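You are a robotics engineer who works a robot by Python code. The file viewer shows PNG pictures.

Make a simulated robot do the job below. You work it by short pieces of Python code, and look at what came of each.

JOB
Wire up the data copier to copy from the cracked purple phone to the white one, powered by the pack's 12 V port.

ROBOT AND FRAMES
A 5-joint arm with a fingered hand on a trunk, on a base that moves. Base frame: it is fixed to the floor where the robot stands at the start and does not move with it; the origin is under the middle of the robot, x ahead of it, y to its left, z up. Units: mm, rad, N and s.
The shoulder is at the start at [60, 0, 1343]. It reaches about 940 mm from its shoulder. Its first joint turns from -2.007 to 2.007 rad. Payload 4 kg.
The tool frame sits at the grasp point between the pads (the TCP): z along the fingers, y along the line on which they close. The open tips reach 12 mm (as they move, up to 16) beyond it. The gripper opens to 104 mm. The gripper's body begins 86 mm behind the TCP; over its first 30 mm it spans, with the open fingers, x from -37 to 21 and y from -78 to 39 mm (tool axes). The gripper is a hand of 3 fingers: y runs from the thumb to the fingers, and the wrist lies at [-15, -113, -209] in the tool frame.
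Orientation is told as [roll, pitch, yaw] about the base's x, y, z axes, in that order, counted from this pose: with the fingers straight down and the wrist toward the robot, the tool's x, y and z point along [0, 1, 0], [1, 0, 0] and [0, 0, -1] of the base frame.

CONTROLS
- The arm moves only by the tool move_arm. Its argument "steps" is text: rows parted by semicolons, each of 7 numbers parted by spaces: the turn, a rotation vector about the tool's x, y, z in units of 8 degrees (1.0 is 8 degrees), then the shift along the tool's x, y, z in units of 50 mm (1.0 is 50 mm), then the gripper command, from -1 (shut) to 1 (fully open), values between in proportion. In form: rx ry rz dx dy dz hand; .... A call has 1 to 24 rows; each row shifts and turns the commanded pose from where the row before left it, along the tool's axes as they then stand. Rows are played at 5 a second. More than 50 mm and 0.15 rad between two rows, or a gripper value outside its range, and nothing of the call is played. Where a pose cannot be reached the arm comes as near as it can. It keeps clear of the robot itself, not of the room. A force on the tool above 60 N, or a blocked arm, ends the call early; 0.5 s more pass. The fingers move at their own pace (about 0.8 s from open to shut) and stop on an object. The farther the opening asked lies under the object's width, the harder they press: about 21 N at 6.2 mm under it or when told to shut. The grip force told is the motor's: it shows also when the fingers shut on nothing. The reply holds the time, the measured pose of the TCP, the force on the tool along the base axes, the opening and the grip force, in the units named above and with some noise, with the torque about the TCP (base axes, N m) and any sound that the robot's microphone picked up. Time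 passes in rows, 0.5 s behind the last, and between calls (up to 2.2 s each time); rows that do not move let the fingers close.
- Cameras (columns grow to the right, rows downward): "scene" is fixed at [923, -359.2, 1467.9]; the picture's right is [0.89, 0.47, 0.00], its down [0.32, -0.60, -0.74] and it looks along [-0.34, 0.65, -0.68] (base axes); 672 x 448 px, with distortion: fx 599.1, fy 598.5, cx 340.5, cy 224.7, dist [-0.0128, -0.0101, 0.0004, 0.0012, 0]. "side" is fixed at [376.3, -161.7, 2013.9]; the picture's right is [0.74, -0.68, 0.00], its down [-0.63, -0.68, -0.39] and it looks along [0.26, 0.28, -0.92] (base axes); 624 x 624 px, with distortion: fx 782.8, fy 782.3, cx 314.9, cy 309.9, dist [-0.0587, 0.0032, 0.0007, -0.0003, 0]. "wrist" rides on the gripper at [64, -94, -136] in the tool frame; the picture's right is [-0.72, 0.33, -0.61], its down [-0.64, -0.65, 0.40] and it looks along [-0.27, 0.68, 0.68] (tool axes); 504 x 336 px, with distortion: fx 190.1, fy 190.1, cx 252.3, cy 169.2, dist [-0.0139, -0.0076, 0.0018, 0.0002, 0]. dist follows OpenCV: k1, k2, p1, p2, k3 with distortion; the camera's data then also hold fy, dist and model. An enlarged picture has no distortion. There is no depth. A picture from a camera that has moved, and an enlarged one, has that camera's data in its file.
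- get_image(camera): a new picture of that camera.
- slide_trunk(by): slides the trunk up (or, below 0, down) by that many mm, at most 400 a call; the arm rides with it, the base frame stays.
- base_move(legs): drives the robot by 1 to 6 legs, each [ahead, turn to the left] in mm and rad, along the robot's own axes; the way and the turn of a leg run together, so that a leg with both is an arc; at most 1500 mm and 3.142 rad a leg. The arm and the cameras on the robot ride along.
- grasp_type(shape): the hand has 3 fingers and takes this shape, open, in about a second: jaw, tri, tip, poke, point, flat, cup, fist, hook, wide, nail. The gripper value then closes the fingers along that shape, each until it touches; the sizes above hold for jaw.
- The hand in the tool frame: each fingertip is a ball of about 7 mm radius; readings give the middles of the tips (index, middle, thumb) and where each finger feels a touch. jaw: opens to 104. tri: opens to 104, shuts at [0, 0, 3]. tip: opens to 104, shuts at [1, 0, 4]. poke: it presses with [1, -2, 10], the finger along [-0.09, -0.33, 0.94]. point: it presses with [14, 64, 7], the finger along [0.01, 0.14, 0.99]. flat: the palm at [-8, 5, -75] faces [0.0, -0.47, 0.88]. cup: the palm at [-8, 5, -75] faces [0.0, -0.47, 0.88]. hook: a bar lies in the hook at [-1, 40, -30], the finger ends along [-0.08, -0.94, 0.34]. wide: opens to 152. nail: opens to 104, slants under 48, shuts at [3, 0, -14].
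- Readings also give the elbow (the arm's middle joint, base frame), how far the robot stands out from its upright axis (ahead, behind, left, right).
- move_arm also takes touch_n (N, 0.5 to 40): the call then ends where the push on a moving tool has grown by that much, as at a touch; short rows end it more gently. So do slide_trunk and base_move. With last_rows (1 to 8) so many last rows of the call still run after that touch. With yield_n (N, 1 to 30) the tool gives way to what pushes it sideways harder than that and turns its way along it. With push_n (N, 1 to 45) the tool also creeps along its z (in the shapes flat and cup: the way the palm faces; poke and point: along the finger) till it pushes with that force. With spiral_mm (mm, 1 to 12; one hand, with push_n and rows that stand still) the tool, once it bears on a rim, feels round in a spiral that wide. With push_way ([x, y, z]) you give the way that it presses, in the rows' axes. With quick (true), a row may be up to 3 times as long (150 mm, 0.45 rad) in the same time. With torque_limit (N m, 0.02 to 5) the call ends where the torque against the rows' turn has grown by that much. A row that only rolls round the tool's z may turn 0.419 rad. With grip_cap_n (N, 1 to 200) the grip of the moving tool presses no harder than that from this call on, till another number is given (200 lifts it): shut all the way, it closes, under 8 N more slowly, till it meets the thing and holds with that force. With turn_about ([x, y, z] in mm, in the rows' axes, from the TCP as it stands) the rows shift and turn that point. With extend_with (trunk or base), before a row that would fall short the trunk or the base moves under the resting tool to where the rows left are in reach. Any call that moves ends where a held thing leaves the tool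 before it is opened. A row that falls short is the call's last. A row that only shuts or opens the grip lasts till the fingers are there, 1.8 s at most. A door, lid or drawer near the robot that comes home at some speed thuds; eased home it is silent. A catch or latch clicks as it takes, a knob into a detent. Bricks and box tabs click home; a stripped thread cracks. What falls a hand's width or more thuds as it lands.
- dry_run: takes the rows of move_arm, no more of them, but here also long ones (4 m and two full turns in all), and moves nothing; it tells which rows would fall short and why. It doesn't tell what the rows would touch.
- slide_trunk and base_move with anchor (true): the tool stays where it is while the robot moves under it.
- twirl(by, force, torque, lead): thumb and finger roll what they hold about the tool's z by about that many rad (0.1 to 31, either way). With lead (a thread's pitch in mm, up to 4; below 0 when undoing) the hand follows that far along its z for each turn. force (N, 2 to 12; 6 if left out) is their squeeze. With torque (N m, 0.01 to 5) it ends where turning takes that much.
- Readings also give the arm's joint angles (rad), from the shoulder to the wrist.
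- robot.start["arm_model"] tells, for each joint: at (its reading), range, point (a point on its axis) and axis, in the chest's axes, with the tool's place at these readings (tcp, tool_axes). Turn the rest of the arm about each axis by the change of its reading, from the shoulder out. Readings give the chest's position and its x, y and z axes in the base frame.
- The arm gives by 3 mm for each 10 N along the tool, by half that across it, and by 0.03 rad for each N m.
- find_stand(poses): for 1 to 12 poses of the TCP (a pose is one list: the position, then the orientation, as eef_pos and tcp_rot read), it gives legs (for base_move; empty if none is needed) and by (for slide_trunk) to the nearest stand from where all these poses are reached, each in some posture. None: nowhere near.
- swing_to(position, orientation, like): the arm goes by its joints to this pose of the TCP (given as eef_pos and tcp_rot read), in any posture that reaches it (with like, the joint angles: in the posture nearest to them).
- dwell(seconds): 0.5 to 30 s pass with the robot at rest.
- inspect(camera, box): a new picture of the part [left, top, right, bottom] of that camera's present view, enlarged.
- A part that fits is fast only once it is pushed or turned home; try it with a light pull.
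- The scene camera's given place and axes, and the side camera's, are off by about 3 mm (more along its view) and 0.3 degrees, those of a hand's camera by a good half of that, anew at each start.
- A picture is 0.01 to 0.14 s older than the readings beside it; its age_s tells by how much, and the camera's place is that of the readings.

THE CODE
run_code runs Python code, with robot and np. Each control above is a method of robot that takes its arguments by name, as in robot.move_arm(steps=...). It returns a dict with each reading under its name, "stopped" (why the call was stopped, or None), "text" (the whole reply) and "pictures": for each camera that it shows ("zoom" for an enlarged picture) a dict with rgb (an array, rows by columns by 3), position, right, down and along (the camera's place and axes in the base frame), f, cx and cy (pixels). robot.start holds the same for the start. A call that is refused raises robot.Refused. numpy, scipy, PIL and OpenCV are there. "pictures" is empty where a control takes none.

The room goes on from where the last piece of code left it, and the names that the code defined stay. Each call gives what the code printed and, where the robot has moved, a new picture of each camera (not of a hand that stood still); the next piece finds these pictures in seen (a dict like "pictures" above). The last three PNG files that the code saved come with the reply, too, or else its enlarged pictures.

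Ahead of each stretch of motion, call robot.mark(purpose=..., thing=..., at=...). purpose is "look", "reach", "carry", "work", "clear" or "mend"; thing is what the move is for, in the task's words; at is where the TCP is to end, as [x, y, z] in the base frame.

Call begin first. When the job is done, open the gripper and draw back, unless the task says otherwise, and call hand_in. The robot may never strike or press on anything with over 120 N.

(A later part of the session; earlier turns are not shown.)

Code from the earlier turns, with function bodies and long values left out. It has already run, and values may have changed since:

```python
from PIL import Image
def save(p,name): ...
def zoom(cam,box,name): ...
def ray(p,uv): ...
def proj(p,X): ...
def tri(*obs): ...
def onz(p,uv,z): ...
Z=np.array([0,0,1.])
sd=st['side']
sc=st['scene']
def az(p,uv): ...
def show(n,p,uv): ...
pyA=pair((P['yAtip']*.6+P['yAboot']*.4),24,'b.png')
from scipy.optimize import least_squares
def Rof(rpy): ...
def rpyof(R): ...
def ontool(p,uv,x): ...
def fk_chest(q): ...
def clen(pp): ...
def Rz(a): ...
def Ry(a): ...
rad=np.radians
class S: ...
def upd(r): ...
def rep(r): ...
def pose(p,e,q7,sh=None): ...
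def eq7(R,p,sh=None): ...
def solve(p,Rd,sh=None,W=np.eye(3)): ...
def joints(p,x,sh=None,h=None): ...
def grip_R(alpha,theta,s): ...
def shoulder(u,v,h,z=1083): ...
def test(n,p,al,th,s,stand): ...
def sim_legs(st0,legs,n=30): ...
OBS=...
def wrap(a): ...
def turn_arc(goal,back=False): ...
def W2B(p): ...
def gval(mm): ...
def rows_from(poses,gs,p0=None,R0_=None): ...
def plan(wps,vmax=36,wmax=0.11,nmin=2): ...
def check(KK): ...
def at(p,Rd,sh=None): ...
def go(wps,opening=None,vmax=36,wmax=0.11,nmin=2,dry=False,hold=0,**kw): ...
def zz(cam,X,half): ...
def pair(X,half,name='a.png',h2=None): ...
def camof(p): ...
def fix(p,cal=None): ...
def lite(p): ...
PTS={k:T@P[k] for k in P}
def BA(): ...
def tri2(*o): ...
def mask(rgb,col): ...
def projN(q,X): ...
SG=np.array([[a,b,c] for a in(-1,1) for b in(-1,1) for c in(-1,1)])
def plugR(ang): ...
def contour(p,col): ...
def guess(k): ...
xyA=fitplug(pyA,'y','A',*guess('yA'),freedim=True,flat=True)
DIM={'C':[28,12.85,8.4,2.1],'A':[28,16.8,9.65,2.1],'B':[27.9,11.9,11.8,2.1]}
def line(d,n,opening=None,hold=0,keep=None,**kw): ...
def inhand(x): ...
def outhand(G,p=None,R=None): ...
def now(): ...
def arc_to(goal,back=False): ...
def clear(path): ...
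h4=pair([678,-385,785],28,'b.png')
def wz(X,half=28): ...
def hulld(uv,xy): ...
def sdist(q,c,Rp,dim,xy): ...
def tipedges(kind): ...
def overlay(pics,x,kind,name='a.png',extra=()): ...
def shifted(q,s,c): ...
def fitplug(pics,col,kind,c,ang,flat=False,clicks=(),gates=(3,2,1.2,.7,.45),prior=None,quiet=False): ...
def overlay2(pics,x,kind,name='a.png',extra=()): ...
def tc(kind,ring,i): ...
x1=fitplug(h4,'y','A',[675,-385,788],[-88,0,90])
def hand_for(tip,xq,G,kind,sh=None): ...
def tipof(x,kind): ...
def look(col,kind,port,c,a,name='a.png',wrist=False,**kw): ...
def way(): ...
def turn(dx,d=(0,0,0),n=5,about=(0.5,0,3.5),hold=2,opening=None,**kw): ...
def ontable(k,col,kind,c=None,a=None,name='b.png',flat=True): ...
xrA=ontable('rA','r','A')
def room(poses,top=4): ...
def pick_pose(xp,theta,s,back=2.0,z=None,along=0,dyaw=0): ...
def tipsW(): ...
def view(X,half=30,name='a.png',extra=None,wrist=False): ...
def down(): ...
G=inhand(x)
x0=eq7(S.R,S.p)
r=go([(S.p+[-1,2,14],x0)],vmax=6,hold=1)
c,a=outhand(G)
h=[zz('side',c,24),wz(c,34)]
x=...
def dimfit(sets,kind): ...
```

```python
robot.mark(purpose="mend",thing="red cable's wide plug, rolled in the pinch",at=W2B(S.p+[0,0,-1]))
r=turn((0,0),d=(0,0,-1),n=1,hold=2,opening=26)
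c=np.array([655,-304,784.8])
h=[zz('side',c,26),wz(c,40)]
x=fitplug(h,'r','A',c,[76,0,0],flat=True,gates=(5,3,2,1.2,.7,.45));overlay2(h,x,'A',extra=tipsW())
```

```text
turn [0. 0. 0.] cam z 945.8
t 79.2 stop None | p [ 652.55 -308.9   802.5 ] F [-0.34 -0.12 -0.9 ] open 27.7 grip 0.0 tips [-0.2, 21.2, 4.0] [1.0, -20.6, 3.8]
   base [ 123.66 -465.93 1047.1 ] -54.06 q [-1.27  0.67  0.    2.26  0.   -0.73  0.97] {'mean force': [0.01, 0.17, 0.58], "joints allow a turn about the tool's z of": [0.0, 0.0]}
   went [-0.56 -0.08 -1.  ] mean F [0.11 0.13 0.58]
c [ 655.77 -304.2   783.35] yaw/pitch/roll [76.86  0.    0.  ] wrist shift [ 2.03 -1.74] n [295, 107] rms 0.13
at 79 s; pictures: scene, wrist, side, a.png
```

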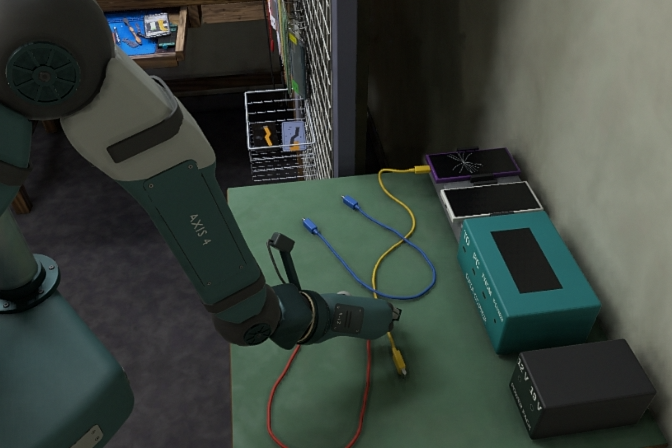

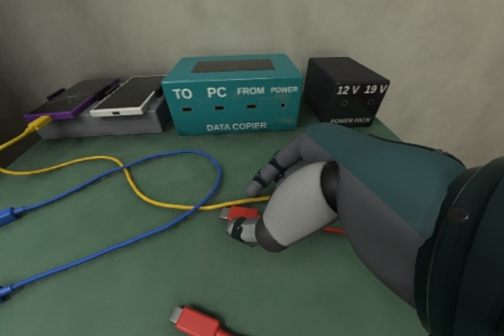

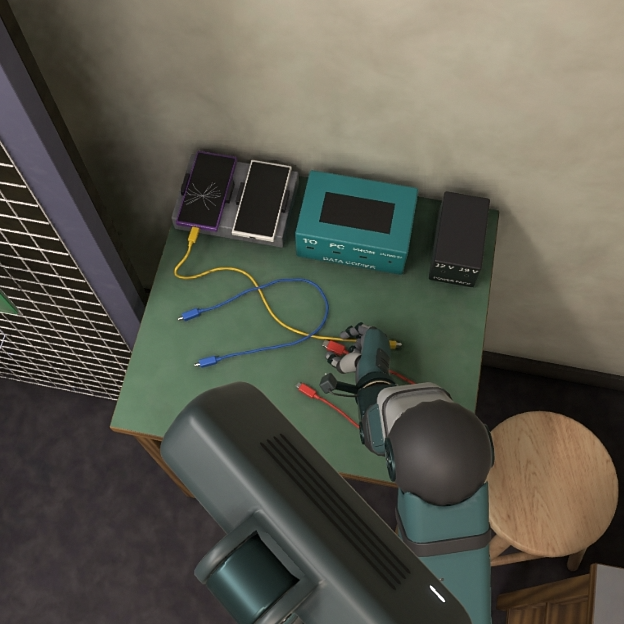

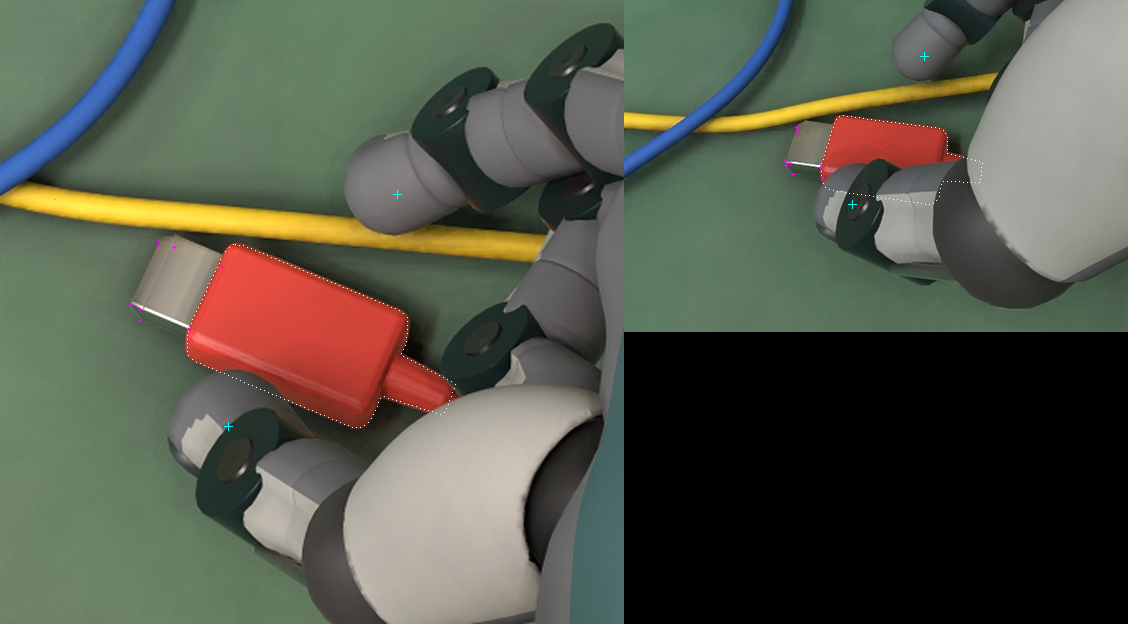

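```python
DIM['A']=[27.9,16.9,8.9,1.75];DIM['C']=[28,12.85,8.6,1.9]
print([ (lambda o,d:o+d*(782-o[2])/d[2])(*ray(fix(h[0]),uv)) for uv in [(100,205),(300,227),(520,246)]])
xrA=x.copy();xrA[:3]=[655.2,-304.2,784.8]
xt=xrA.copy();xt[3]=66.5
pG,xG,RG_,err=pick_pose(xt,45,-1,z=792.2,back=2.0);pG=pG+RG_[:,1]*3;print(err)
pB,xB,RB,err=pick_pose(xt,45,-1,z=792.6,back=2.0,along=37)
robot.mark(purpose="mend",thing="red cable's wide plug",at=W2B(pG))
r=go([(pB+[3,7,9],xB),(pB+[0,0,1],xB),(pB*.6+pG*.4,xB*.6+xG*.4),(pG,xG)],opening=25,vmax=8,hold=2);print(r.get('touch'),tipsW())
h=[zz('side',c,26),wz(c,40)]
x=fitplug(h,'r','A',xrA[:3],xrA[3:6],flat=True,prior=lambda x:(x[2:3]-784.8)*30);overlay2(h,x,'A',extra=tipsW())
```

```text
[array([ 670.27, -273.43,  782.  ]), array([ 672.34, -301.66,  782.  ]), array([ 675.37, -332.51,  782.  ])]
[-0.49 -0.16 -0.73]
rows 12 qmin [-1.26  0.68  2.26 -0.88  0.97] qmax [-1.21  0.73  2.35 -0.74  1.02] Dmax 364 ok
t 82.2 stop None | p [ 655.91 -308.89  793.8 ] F [-0.47  0.72 -0.2 ] open 25.4 grip 0.1 tips [-0.7, 18.9, 4.8] [-0.1, -20.1, 3.6]
   base [ 123.6  -466.01 1047.1 ] -54.06 q [-1.26  0.73  0.    2.26  0.   -0.81  1.02] {'mean force': [-0.25, -0.22, 0.02], "joints allow a turn about the tool's z of": [0.0, 0.0]}
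   miss [0.42 0.66 1.58] [ 0.21  0.16 -0.29]
None [array([ 674.29, -314.19,  789.94]), array([ 638.69, -298.25,  791.13])]
c [ 655.27 -304.23  784.8 ] yaw/pitch/roll [76.82 -0.    0.  ] wrist shift [ 2.33 -0.98] n [290, 116] rms 0.12
at 82 s; pictures: scene, wrist, side, a.png
```

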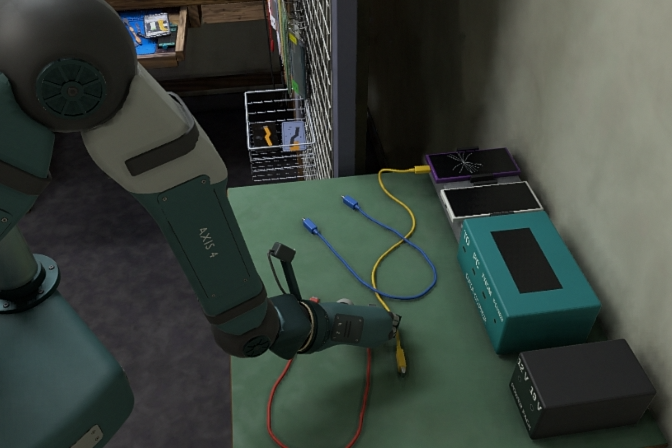

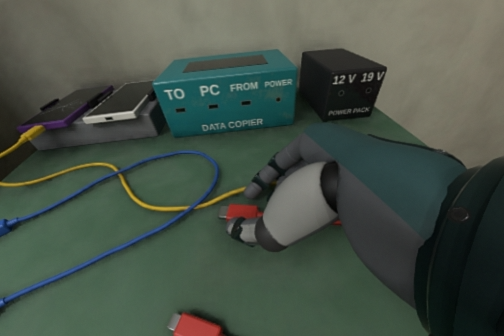

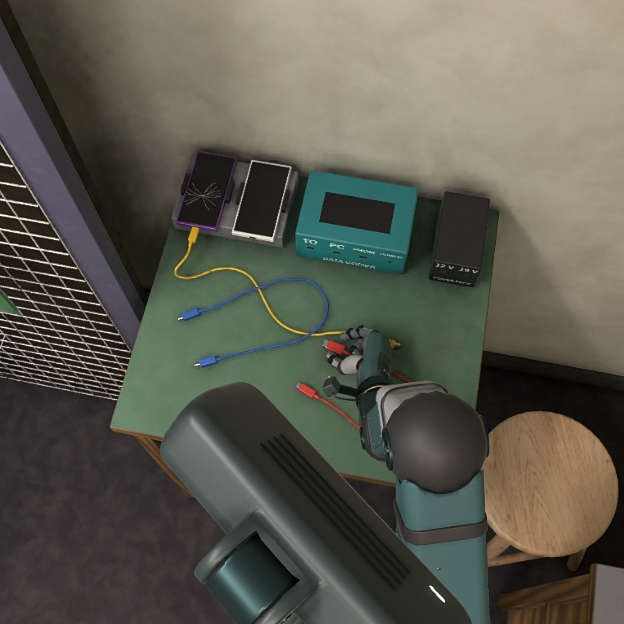

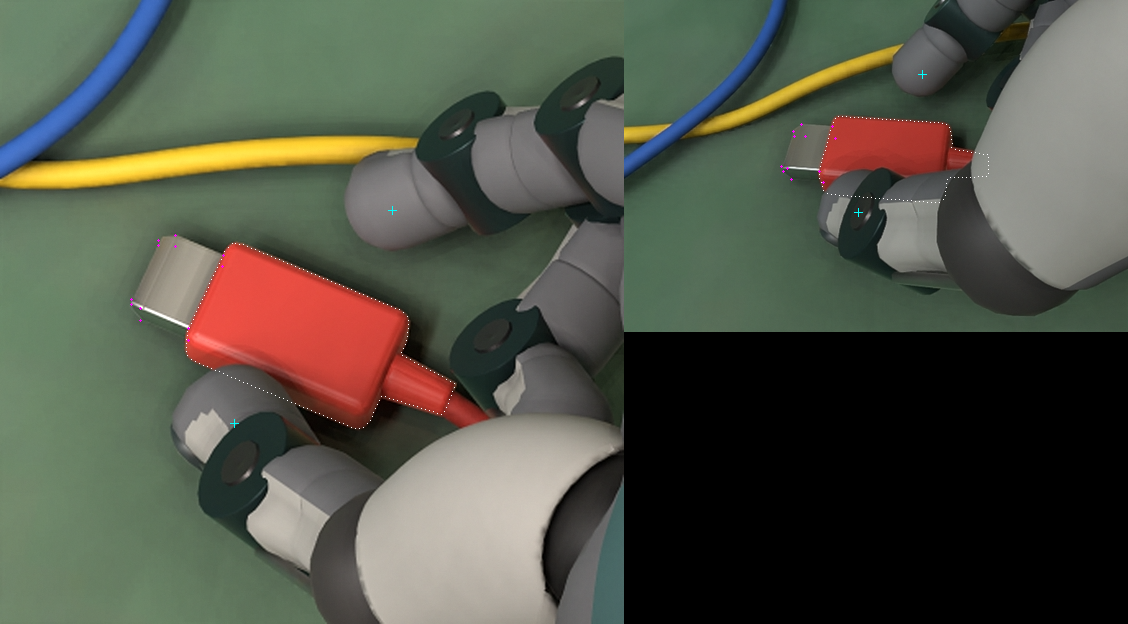

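```python
r=turn((0,0),d=S.R[:,1]*2+[0,0,-1.6],n=2,hold=3,push_n=2.5,push_way=down(),grip_cap_n=6);print(r.get('touch'),tipsW())
r=turn((0,0),n=1,hold=4,opening=0);print(r.get('touch'),tipsW())
c=xrA[:3]+S.R[:,1]*4
h=[zz('side',c,24),wz(c,34)]
x=fitplug(h,'r','A',c,[72,0,0],prior=lambda x:(x[6:]-[2.2,-1.2])*3);overlay2(h,x,'A',extra=tipsW())
```

```text
turn [ 0.   -0.   -0.15] cam z 932.9
t 83.7 stop None | p [ 656.1  -308.29  791.7 ] F [-1.93 -0.94  3.6 ] open 24.2 grip 0.1 tips [0.3, 19.4, 3.5] [-0.1, -20.1, 3.6]
   base [ 123.21 -466.21 1047.1 ] -54.06 q [-1.26  0.73  0.    2.25  0.   -0.81  1.02] {'mean force': [-0.28, -1.41, 3.5], 'touch': [None, None, [-4.9, -21.9, 12.3]], "joints allow a turn about the tool's z of": [0.0, 0.0]}
   went [ 0.19  0.6  -2.1 ] mean F [-1.06 -0.97  3.5 ]
[None, None, [-4.9, -21.9, 12.3]] [array([ 674.85, -313.98,  789.46]), array([ 638.88, -297.64,  789.03])]
   turn [-0. -0.  0.] cam z 932.4
t 85.7 stop None | p [ 657.47 -309.3   790.6 ] F [-0.97  0.71  1.7 ] open 11.5 grip 6.1 tips [0.6, 14.2, 3.4] [1.6, -13.9, 2.2]
   base [ 123.44 -465.89 1047.1 ] -54.06 q [-1.26  0.74  0.    2.25  0.   -0.81  1.02] {'mean force': [-1.34, -0.52, 2.57], 'touch': [[1.2, 9.0, 3.6], None, [0.0, -9.2, 5.7]], "joints allow a turn about the tool's z of": [0.0, 0.0]}
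   went [ 1.37 -1.01 -1.1 ] mean F [-1.39  0.38  2.57]
[[1.2, 9.0, 3.6], None, [0.0, -9.2, 5.7]] [array([ 671.55, -312.69,  788.64]), array([ 645.97, -301.04,  790.14])]
c [ 660.04 -305.41  783.5 ] yaw/pitch/roll [72.01 -0.6  -0.85] wrist shift [ 2.41 -1.18] n [259, 113] rms 0.15
at 86 s; pictures: scene, wrist, side, a.png
```

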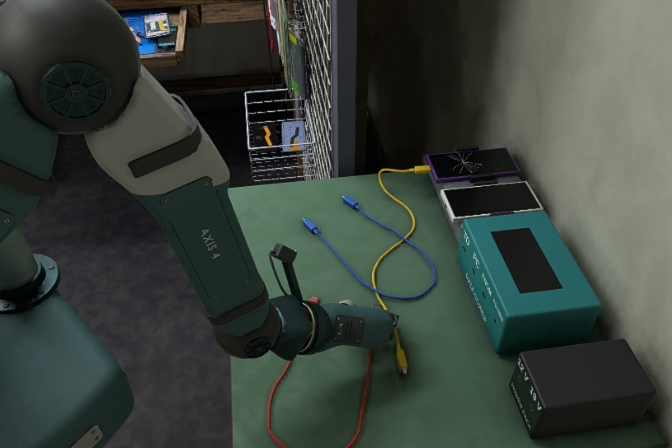

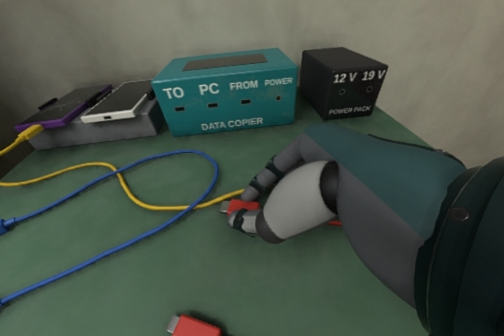

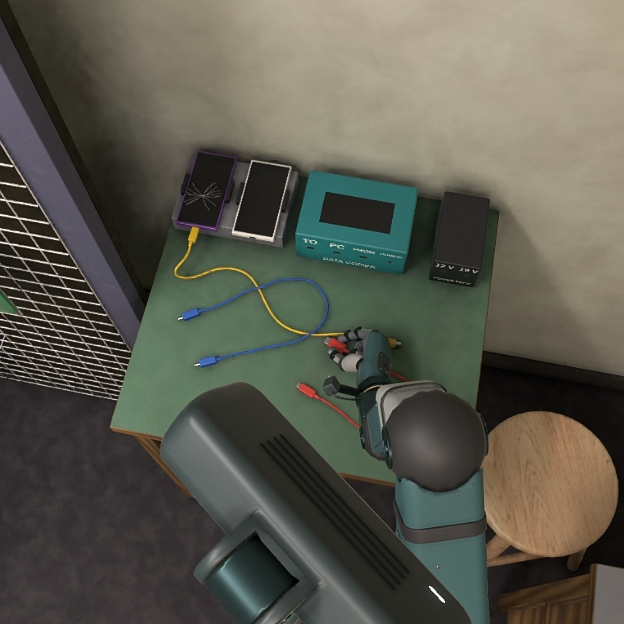

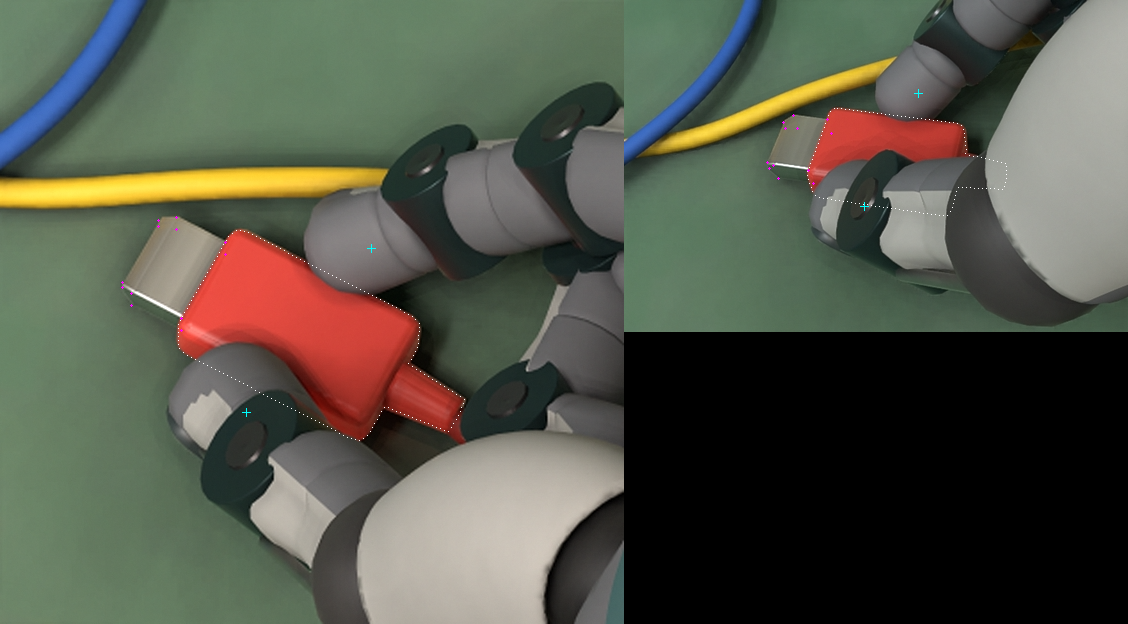

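```python
x[2]=784.8;x[0]-=.5;G=inhand(x)
robot.mark(purpose="carry",thing="red cable's wide plug to the copier's TO port",at=W2B([640,-280,850]))
x0=eq7(S.R,S.p)
r=go([(S.p+[-1,2,14],x0)],vmax=4,hold=2);print(r.get('touch'))
c,a=outhand(G);print(c,a)
h=[zz('side',c,24),wz(c,34)]
x=fitplug(h,'r','A',c,a,prior=lambda x:(x[6:]-[2.2,-1.2])*3);overlay2(h,x,'A')
```

```text
rows 6 qmin [-1.27  0.69  2.25 -0.81  1.02] qmax [-1.26  0.73  2.27 -0.79  1.02] Dmax 366 ok
t 87.4 stop None | p [ 657.26 -308.4   804.1 ] F [0.89 0.71 0.1 ] open 7.4 grip 2.7 tips [-0.5, 13.8, 5.2] [-0.4, -13.6, 4.3]
   base [ 123.66 -465.93 1047.1 ] -54.05 q [-1.26  0.69  0.    2.27  0.   -0.79  1.03] {'mean force': [0.28, 0.11, 0.04], 'touch': [[-1.5, 10.1, 4.7], None, [-0.2, -7.4, 4.4]], "joints allow a turn about the tool's z of": [0.0, 0.0]}
   miss [ 0.79 -1.1  -0.5 ] [ 0.    0.09 -0.15]
[[-1.5, 10.1, 4.7], None, [-0.2, -7.4, 4.4]]
[ 659.31 -304.51  798.3 ] [np.float64(72.1303017615505), np.float64(-0.5871295136558894), np.float64(-0.7317990618386412)]
c [ 660.05 -304.63  794.1 ] yaw/pitch/roll [73.85 -1.03  0.37] wrist shift [ 1.79 -2.76] n [240, 114] rms 0.3
at 88 s; pictures: scene, wrist, side, a.png
```

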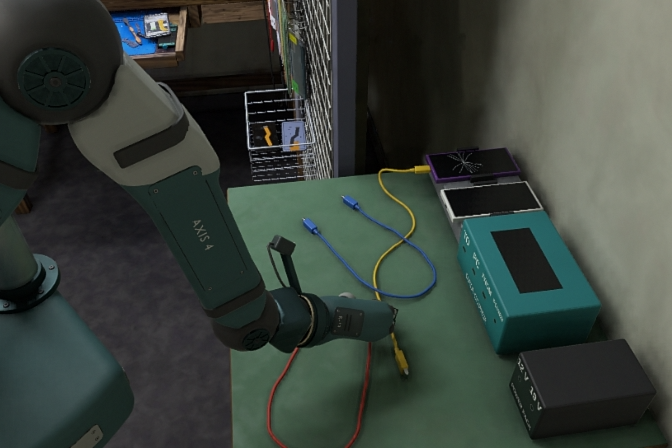

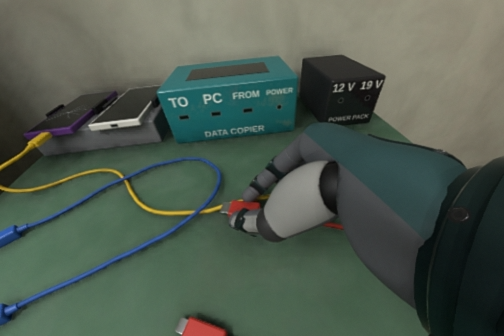

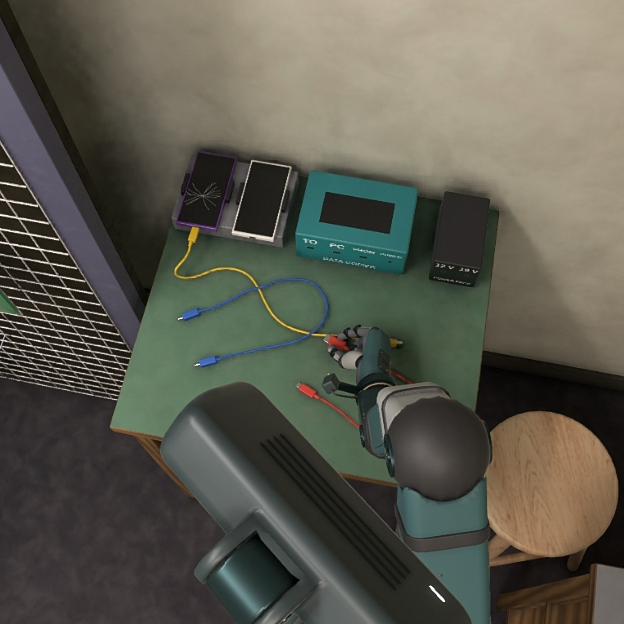

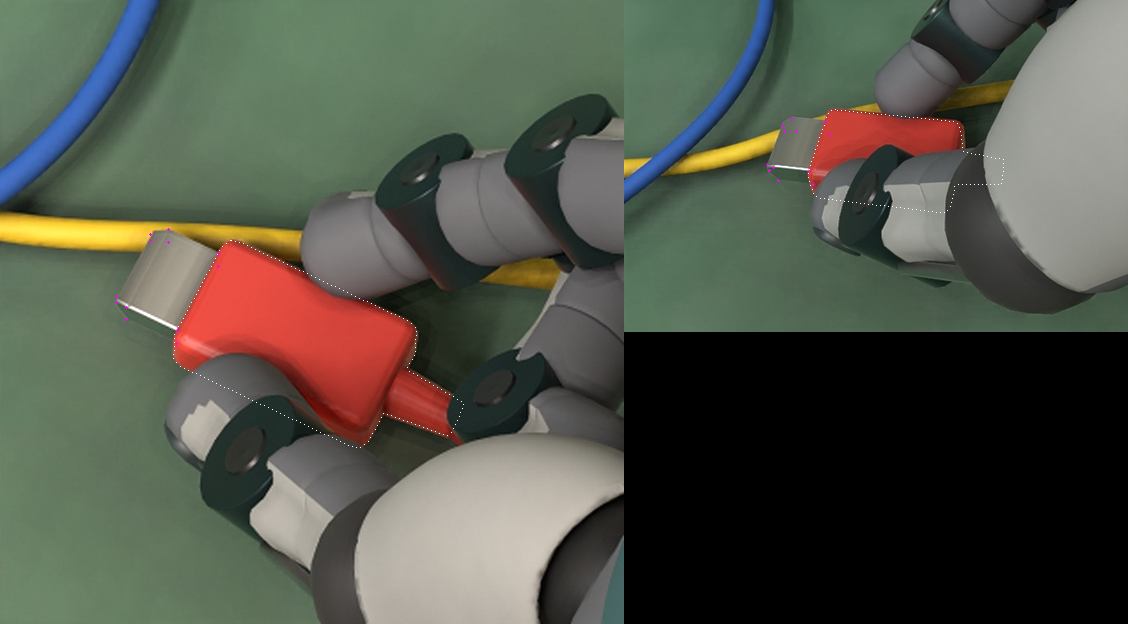

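```python
a0=h[1]['rgb'].copy()
r=rep(robot.dwell(seconds=1.0));print(r.get('touch'))
h2_=[zz('side',c,24),wz(c,34)]
x=fitplug(h2_,'r','A',x[:3],x[3:6],prior=lambda x:(x[6:]-[2.2,-1.2])*3)
Image.fromarray(np.hstack([a0,h2_[1]['rgb']])).save('a.png')
b=zoom('wrist',[215,185,271,235],'b.png')
```

```text
t 88.6 stop None | p [ 657.26 -308.4   804.2 ] F [ 0.38  0.34 -0.9 ] open 7.4 grip 2.6 tips [-0.5, 13.8, 5.2] [-0.4, -13.6, 4.3]
   base [ 123.66 -465.93 1047.1 ] -54.06 q [-1.26  0.69  0.    2.27  0.   -0.79  1.03] {'mean force': [-0.07, -0.06, -0.01], 'touch': [[-0.8, 10.0, 4.9], None, [-0.9, -8.0, 4.9]]}
[[-0.8, 10.0, 4.9], None, [-0.9, -8.0, 4.9]]
c [ 659.82 -304.66  794.71] yaw/pitch/roll [73.8  -1.39  0.6 ] wrist shift [ 1.9  -2.73] n [239, 111] rms 0.29
at 89 s; pictures: scene, wrist, side, a.png, b.png
```

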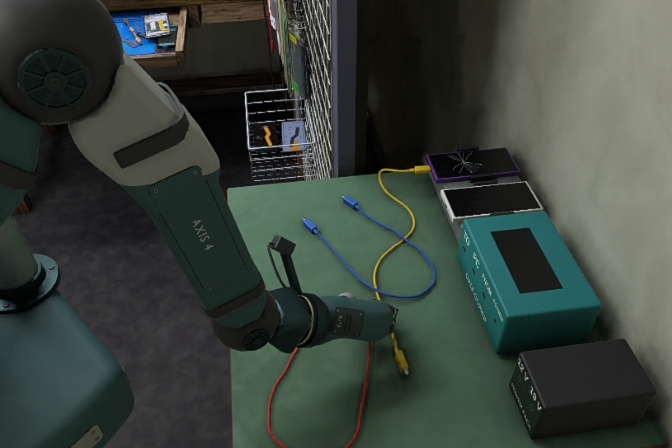

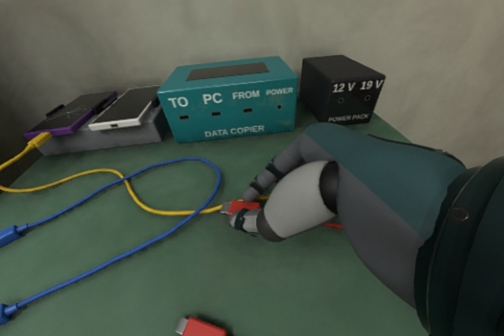

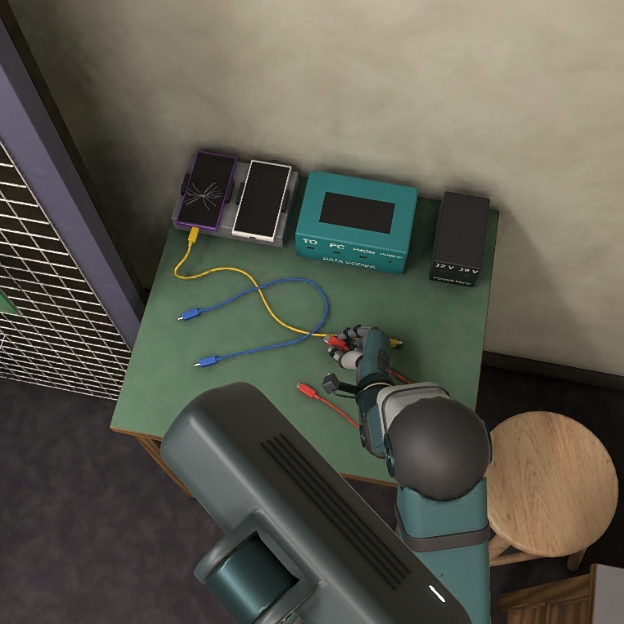

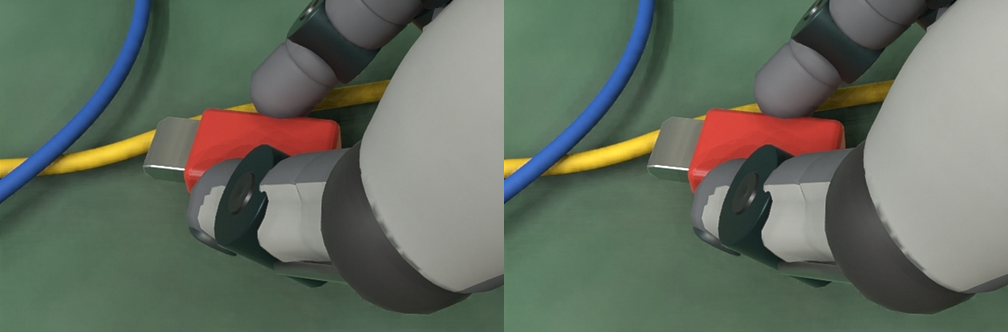

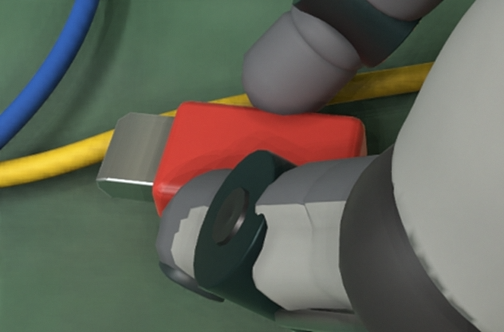

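```python
X,e=tri2((sc,(195,318)),(sd,(85,537)));print(X,e)
def onz2(p,uv,z):
    o,d=ray(fix(p),uv);return o+d*(z-o[2])/d[2]
for n,p,uv in [('FL',sc,(195,318)),('FR',sc,(125,270)),('RL',sd,(52,489)),('RL2',sd,(78,493))]:
    Y=onz2(p,uv,X[2]);print(n,Y,Rz(rad(135.4))@(Y-[179.2,244.1,0]))
bk=zoom('scene',[215,70,350,200],'a.png');print(lite(bk))
zoom('side',[0,250,160,410],'b.png');
```

```text
[308.37 176.85 254.52] [2.13, 2.13]
FL [306.53 175.66 254.52] [-42.61 138.14 254.52]
FR [110.17 376.29 254.52] [ -43.67 -142.59  254.52]
RL [396.5  281.94 254.52] [-181.29  125.64  254.52]
RL2 [399.53 221.48 254.52] [-141.    170.81  254.52]
{'position': array([ 923. , -359.2, 1467.9]), 'right': array([0.89, 0.47, 0.  ]), 'down': array([ 0.32, -0.6 , -0.74]), 'along': array([-0.34,  0.65, -0.68]), 'f': 2057.8, 'cx': 535.8, 'cy': 532.9, 'age_s': 0.039}
at 89 s; pictures: a.png, b.png
```

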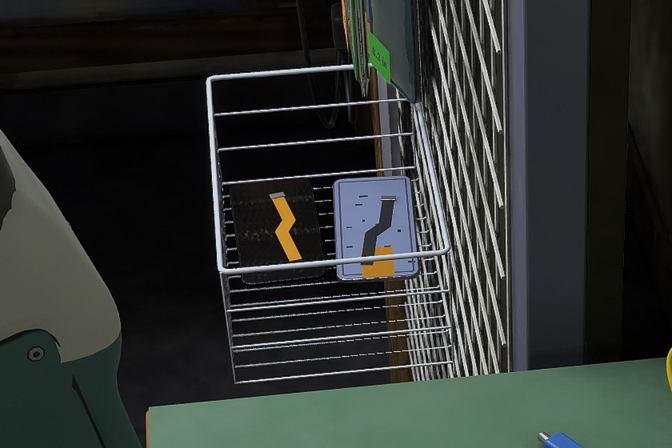

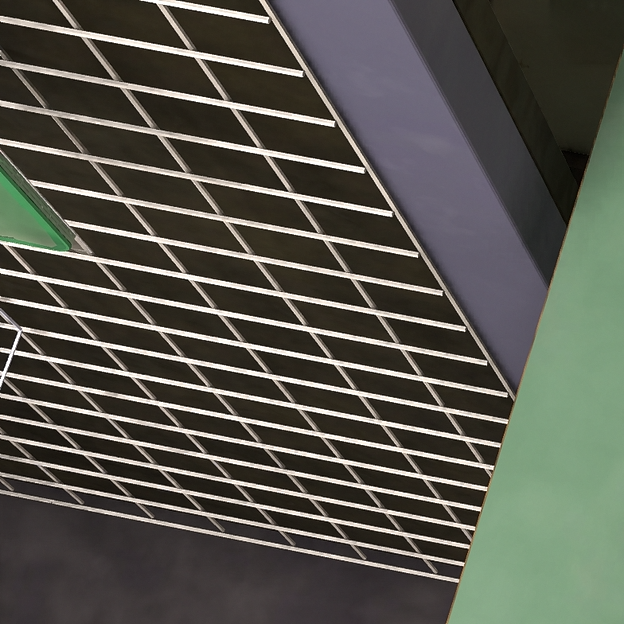

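```python
G=inhand(x);G=(G[0]*0+S.R.T@(np.array([659.3,-304.6,796.5])-S.p),G[1]);print(G[0])
OBS+= []
def column(path):
    m=1e9
    for u,v,h_ in path:
        for cx,cy in ((-181,135),(-43,138),(-181,-135)):
            X=np.array([u,v])+Rz(h_)[:2,:2]@[cx,cy];m=min(m,np.hypot(max(0,485-X[0]),max(0,385-X[1])))
    return round(m)
leg=arc_to((237,420),back=True);path=sim_legs((*S.c[:2],S.h),[leg]);print(leg,path[-1],clear(path[3:]),column(path))
x0=eq7(S.R,S.p)
robot.mark(purpose="carry",thing="red cable's wide plug to the copier's TO port",at=W2B([775,-230,835]))
r=go([(S.p+[2,10,45],x0),((695,-230,905),x0)],vmax=16)
r=rep(robot.base_move(legs=[[leg[0]*.5,leg[1]*.5]]));print(path[15],r.get('touch'))
view(S.p+[0,-60,-60],90,extra=[]);
```

```text
[-2.36  0.27  8.5 ]
[-983.9028374700408, -1.509188972975565] [237.01 420.09  -2.45] (104, (80, -776), (72, -382)) 22
rows 11 qmin [-1.37  0.49  2.08 -0.77  1.03] qmax [-1.27  0.67  2.28 -0.42  1.03] Dmax 415 ok
t 91.2 stop None | p [ 692.6  -229.24  906.7 ] F [-0.66 -0.39  0.1 ] open 7.4 grip 3.8 tips [-0.5, 13.8, 5.2] [-0.4, -13.6, 4.3]
   base [ 123.6  -466.01 1047.1 ] -54.06 q [-1.37  0.5   0.    2.09  0.   -0.42  1.03] {'touch': [[-0.7, 10.2, 5.4], None, [-0.9, -8.0, 4.4]], "joints allow a turn about the tool's z of": [0.0, 0.0]}
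   miss [-2.4   0.76  1.7 ] [ 0.14 -0.29  0.13]
t 94.6 stop None | p [ 579.77 -205.37  906.1 ] F [ 0.08 -0.06  1.1 ] open 7.4 grip 3.2 tips [-0.5, 13.8, 5.2] [-0.4, -13.6, 4.3]
   base [   1.05    8.67 1047.  ] -97.02 q [-1.37  0.5   0.    2.09  0.   -0.43  1.03] {'touch': [[-0.4, 10.8, 5.9], None, [-1.9, -6.9, 6.3]]}
[ 4.78 -0.46 -1.7 ] [[-0.4, 10.8, 5.9], None, [-1.9, -6.9, 6.3]]
at 95 s; pictures: scene, wrist, side, a.png
```

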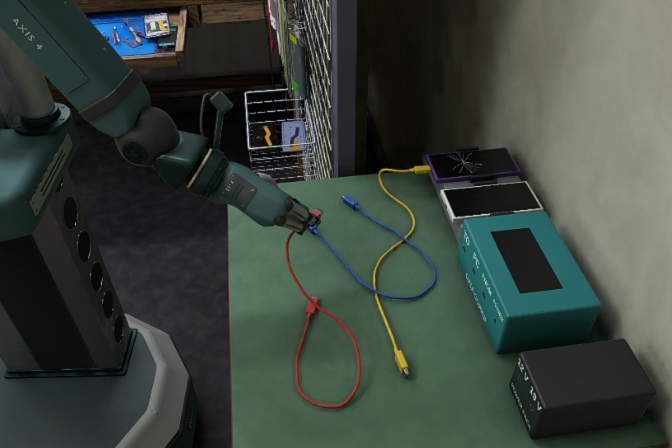

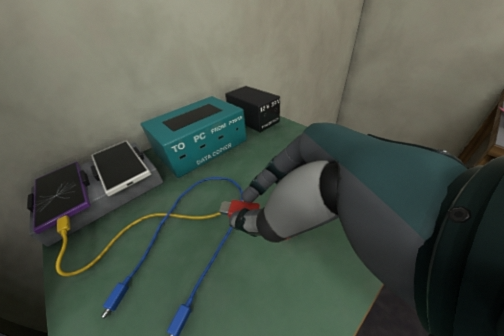

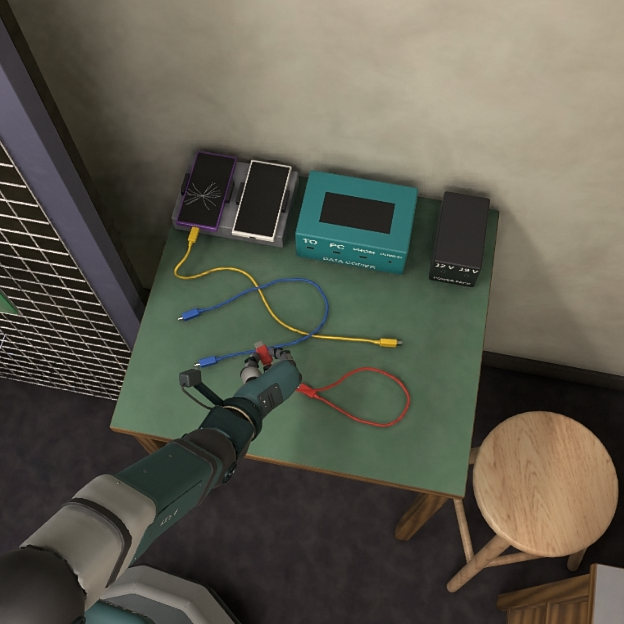

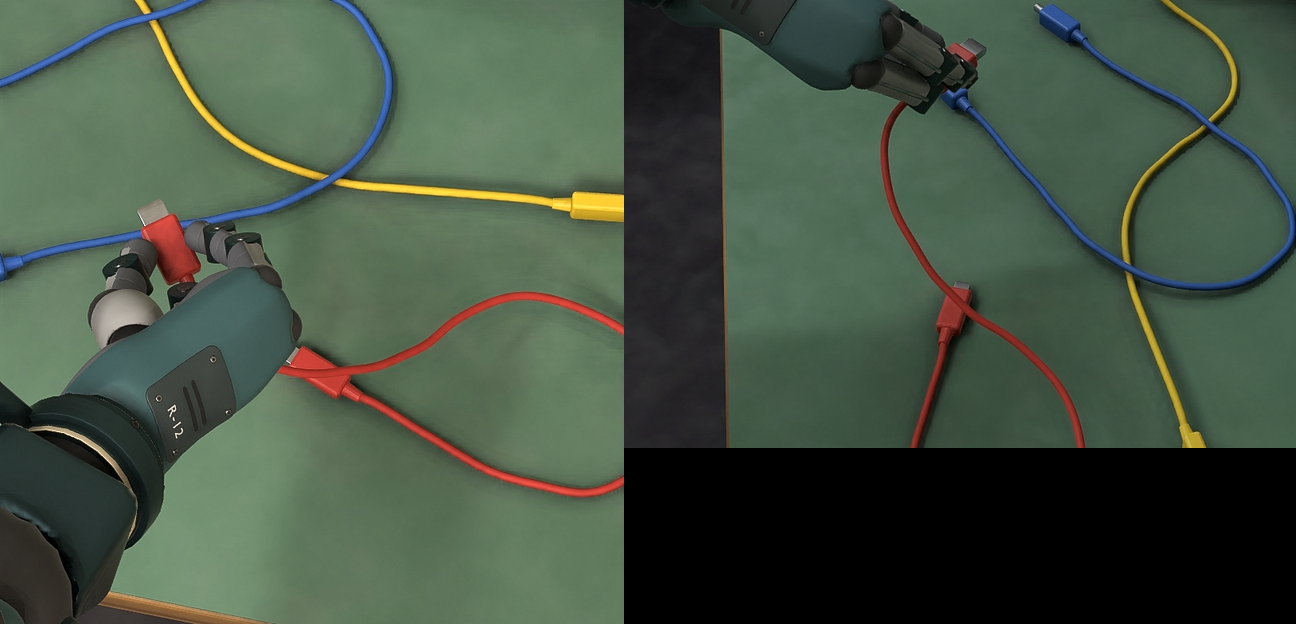

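```python
leg=arc_to((236,418),back=True);path=sim_legs((*S.c[:2],S.h),[leg]);print(leg,path[-1],clear(path),column(path))
x0=eq7(S.R,S.p)
r=go([((745,-222,890),x0)],vmax=20)
Rr=leg[0]/leg[1];pole=S.c[:2]+Rr*np.array([-np.sin(S.h),np.cos(S.h)]);print(pole,pole+Rz(leg[1])[:2,:2]@(S.p[:2]-pole))
r=rep(robot.base_move(legs=[leg]));print(r.get('touch'))
c,a=outhand(G);print(c,a)
h=[zz('side',c,24),zz('scene',c,22),wz(c,34)]
x=fitplug(h,'r','A',c,a);overlay2(h,x,'A')
```

```text
[-484.6984267563506, -0.797055428571884] [236.01 418.01  -2.49] (154, (470, 28), (94, 265)) 23
rows 10 qmin [-1.42  0.52  1.4  -0.41  1.03] qmax [-1.38  0.89  2.06 -0.12  1.03] Dmax 578 ok
t 97.0 stop None | p [ 744.54 -221.79  887.2 ] F [-0.36  0.52  0.5 ] open 7.2 grip 3.0 tips [-0.5, 13.8, 5.2] [-0.5, -12.8, 3.1]
   base [   1.19    8.69 1047.  ] -97.04 q [-1.42  0.89  0.    1.41  0.   -0.12  1.03] {'touch': [[-1.3, 9.1, 5.6], None, [-0.8, -7.5, 5.5]], "joints allow a turn about the tool's z of": [0.0, 0.0]}
   miss [-0.46  0.21 -2.8 ] [ 0.06  0.24 -0.13]
[604.71 -65.87] [ 590.89 -274.85]
t 98.9 stop stopped in leg 1: the held thing left the tool; the commanded pose is now the measured one | p [ 743.51 -223.02  887.1 ] F [-0.11 -0.66  0.3 ] open 0.2 grip 4.7 tips [0.5, 5.4, 4.1] [-0.2, -5.4, 3.4]
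   base [   1.26    9.13 1047.  ] -97.14 q [-1.42  0.89  0.    1.41  0.   -0.13  1.03] {'heard': 'thud', 'stopped in leg 1': 'the held thing left the tool; the commanded pose is now the measured one'}
None
[ 747.38 -220.99  879.43] [np.float64(39.30674907785777), np.float64(-0.9775476578013247), np.float64(0.6584774304772041)]
c [ 747.38 -220.99  879.43] yaw/pitch/roll [39.31 -0.98  0.66] wrist shift [0. 0.] n [0, 0, 0] rms 0.0
at 99 s; pictures: scene, wrist, side, a.png
```

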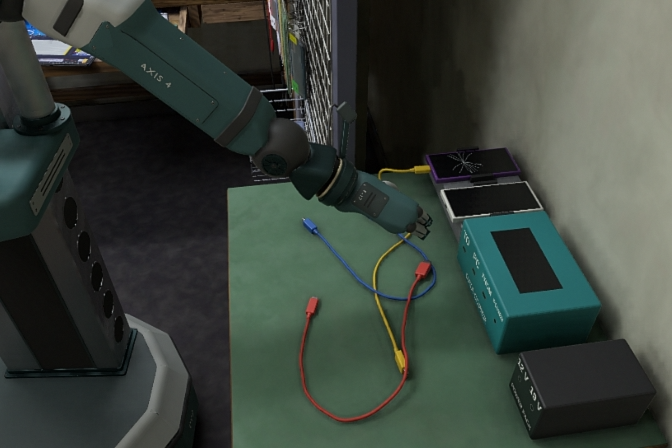

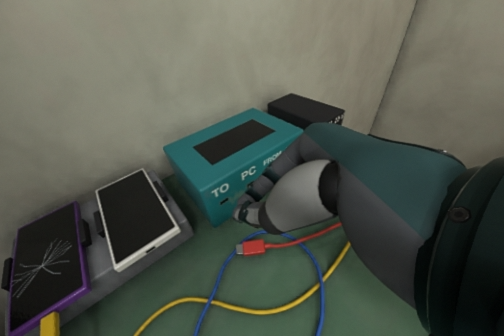

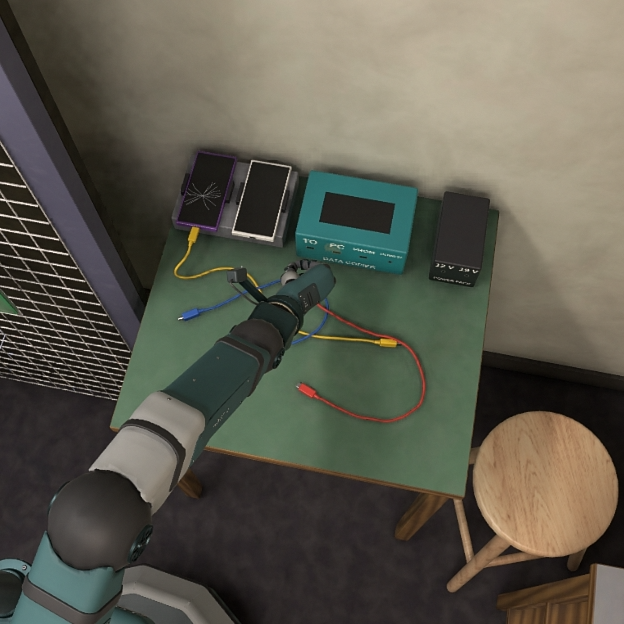

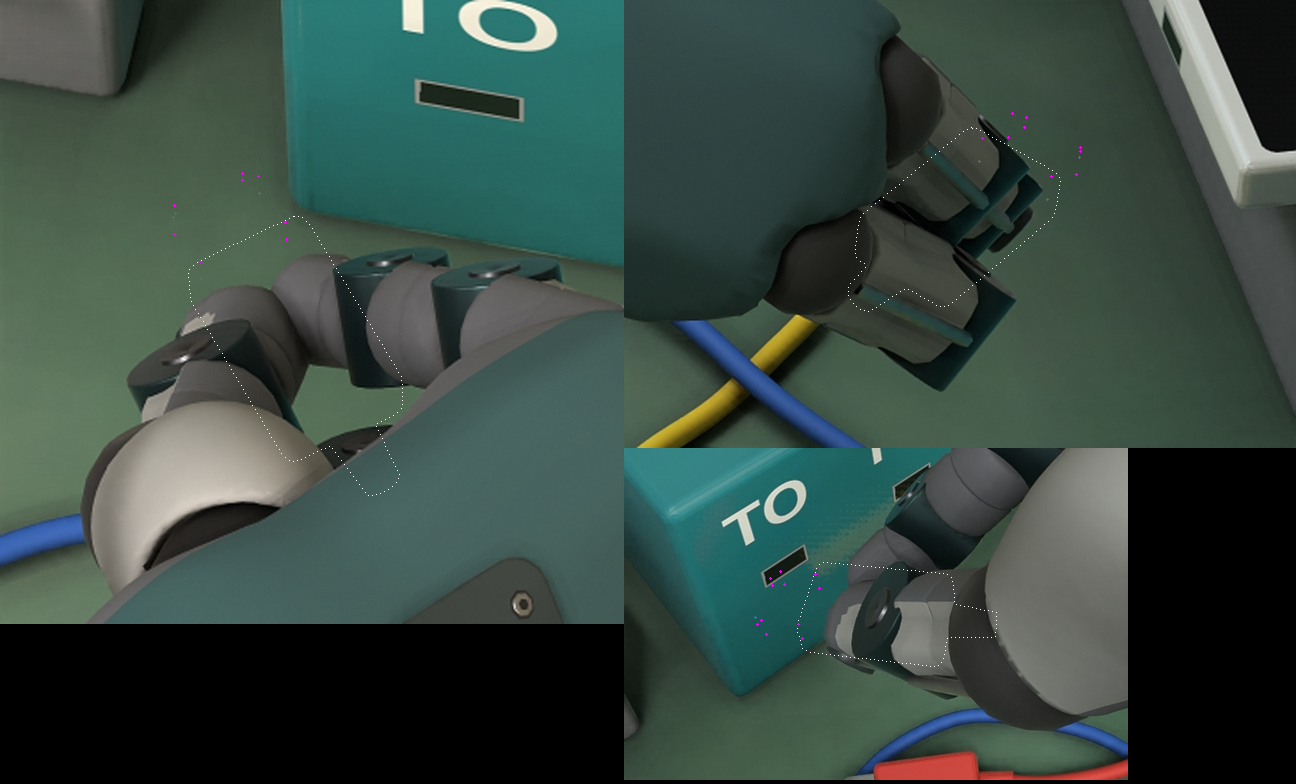

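```python
S.g=-1.0
c=onz2(sc,(423,270),784.8);print(c)
h=[zz('scene',c,30),wz(c,40)]
x=fitplug(h,'r','A',c,[62,0,0],gates=(5,3,2,1.2,.7,.45));overlay2(h,x,'A')
xrA=x.copy()
xyA=ontable('yA','y','A',[680,-387,788.3],[-82,0,90],name='b.png',flat=False)
for n,uv in [('blue',(405,243)),('blue',(420,250)),('blue',(431,261)),('blue',(436,275)),('blue',(433,288)),('blue',(420,297)),('blue',(400,299)),('blue',(380,294)),('red',(410,300)),('red',(404,330)),('red',(407,355)),('red',(404,385)),('yel',(377,265)),('yel',(376,290)),('yel',(388,325))]: print(n,onz2(sc,uv,782))
```

```text
[ 752.29 -225.96  784.8 ]
c [ 754.53 -218.73  776.62] yaw/pitch/roll [ 55.41  -1.03 -10.46] wrist shift [ 8.56 -9.08] n [185, 155] rms 0.16
c [ 679.59 -388.88  788.86] yaw/pitch/roll [-83.5   -0.09  88.78] wrist shift [0. 0.] n [276, 224] rms 0.18
blue [ 739.44 -160.38  782.  ]
blue [ 759.56 -179.89  782.  ]
blue [ 770.6  -206.51  782.  ]
blue [ 770.35 -236.83  782.  ]
blue [ 758.72 -261.95  782.  ]
blue [ 734.89 -276.21  782.  ]
blue [ 704.59 -275.38  782.  ]
blue [ 677.22 -261.21  782.  ]
red [ 718.8  -279.57  782.  ]
red [ 697.31 -332.11  782.  ]
red [ 691.62 -374.07  782.  ]
red [ 676.8  -419.22  782.  ]
yel [ 684.58 -201.8   782.  ]
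yel [ 672.85 -252.51  782.  ]
yel [ 676.82 -319.93  782.  ]
at 99 s; pictures: a.png, b.png
```

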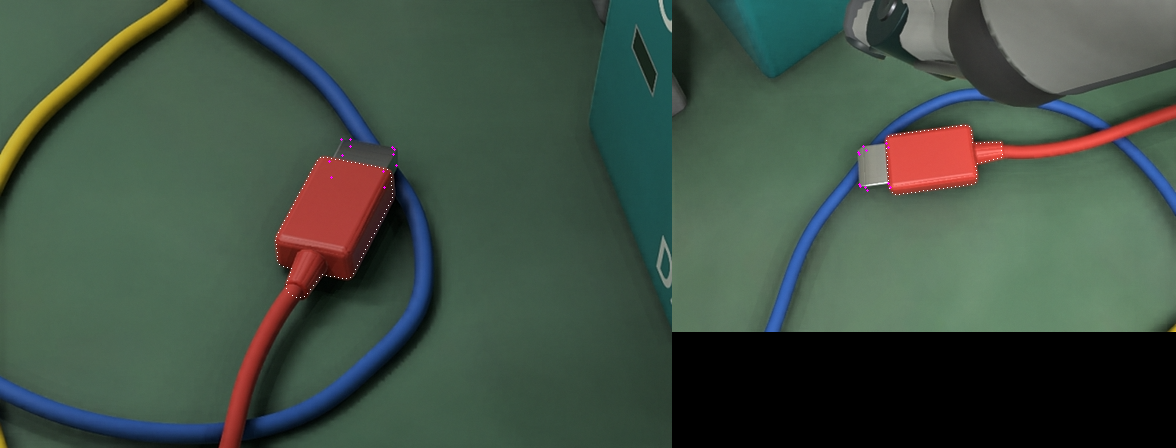

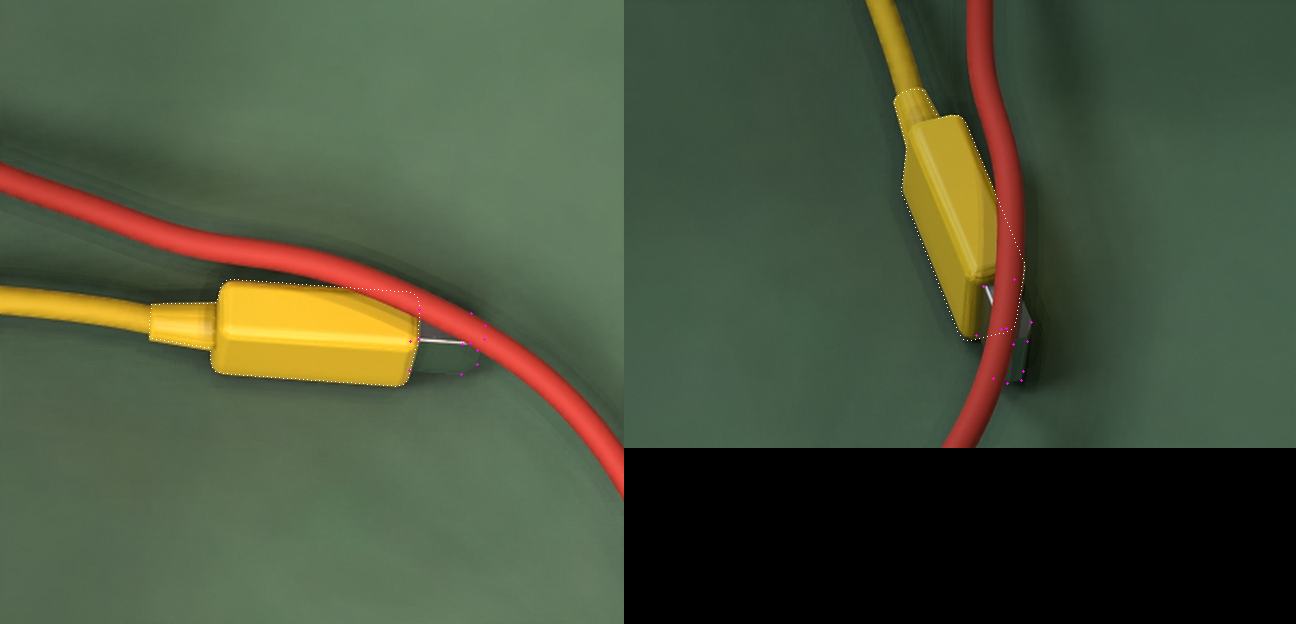

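```python
wa=wz(PTS['TO']+[0,-20,0],34);wb=wz(PTS['white'],28)
for p in (wa,wb): print({k:proj(fix(p),PTS[k]).round(1) for k in ('TO','PC','white')})
Image.fromarray(np.hstack([wa['rgb'],wb['rgb']])).save('a.png')
```

```text
{'TO': array([194.6, 201.9]), 'PC': array([322.6, 118.1]), 'white': array([-169.9,  440.2])}
{'TO': array([ 687. , -119.1]), 'PC': array([ 838.4, -218.2]), 'white': array([255.9, 162.7])}
at 99 s; pictures: a.png
```

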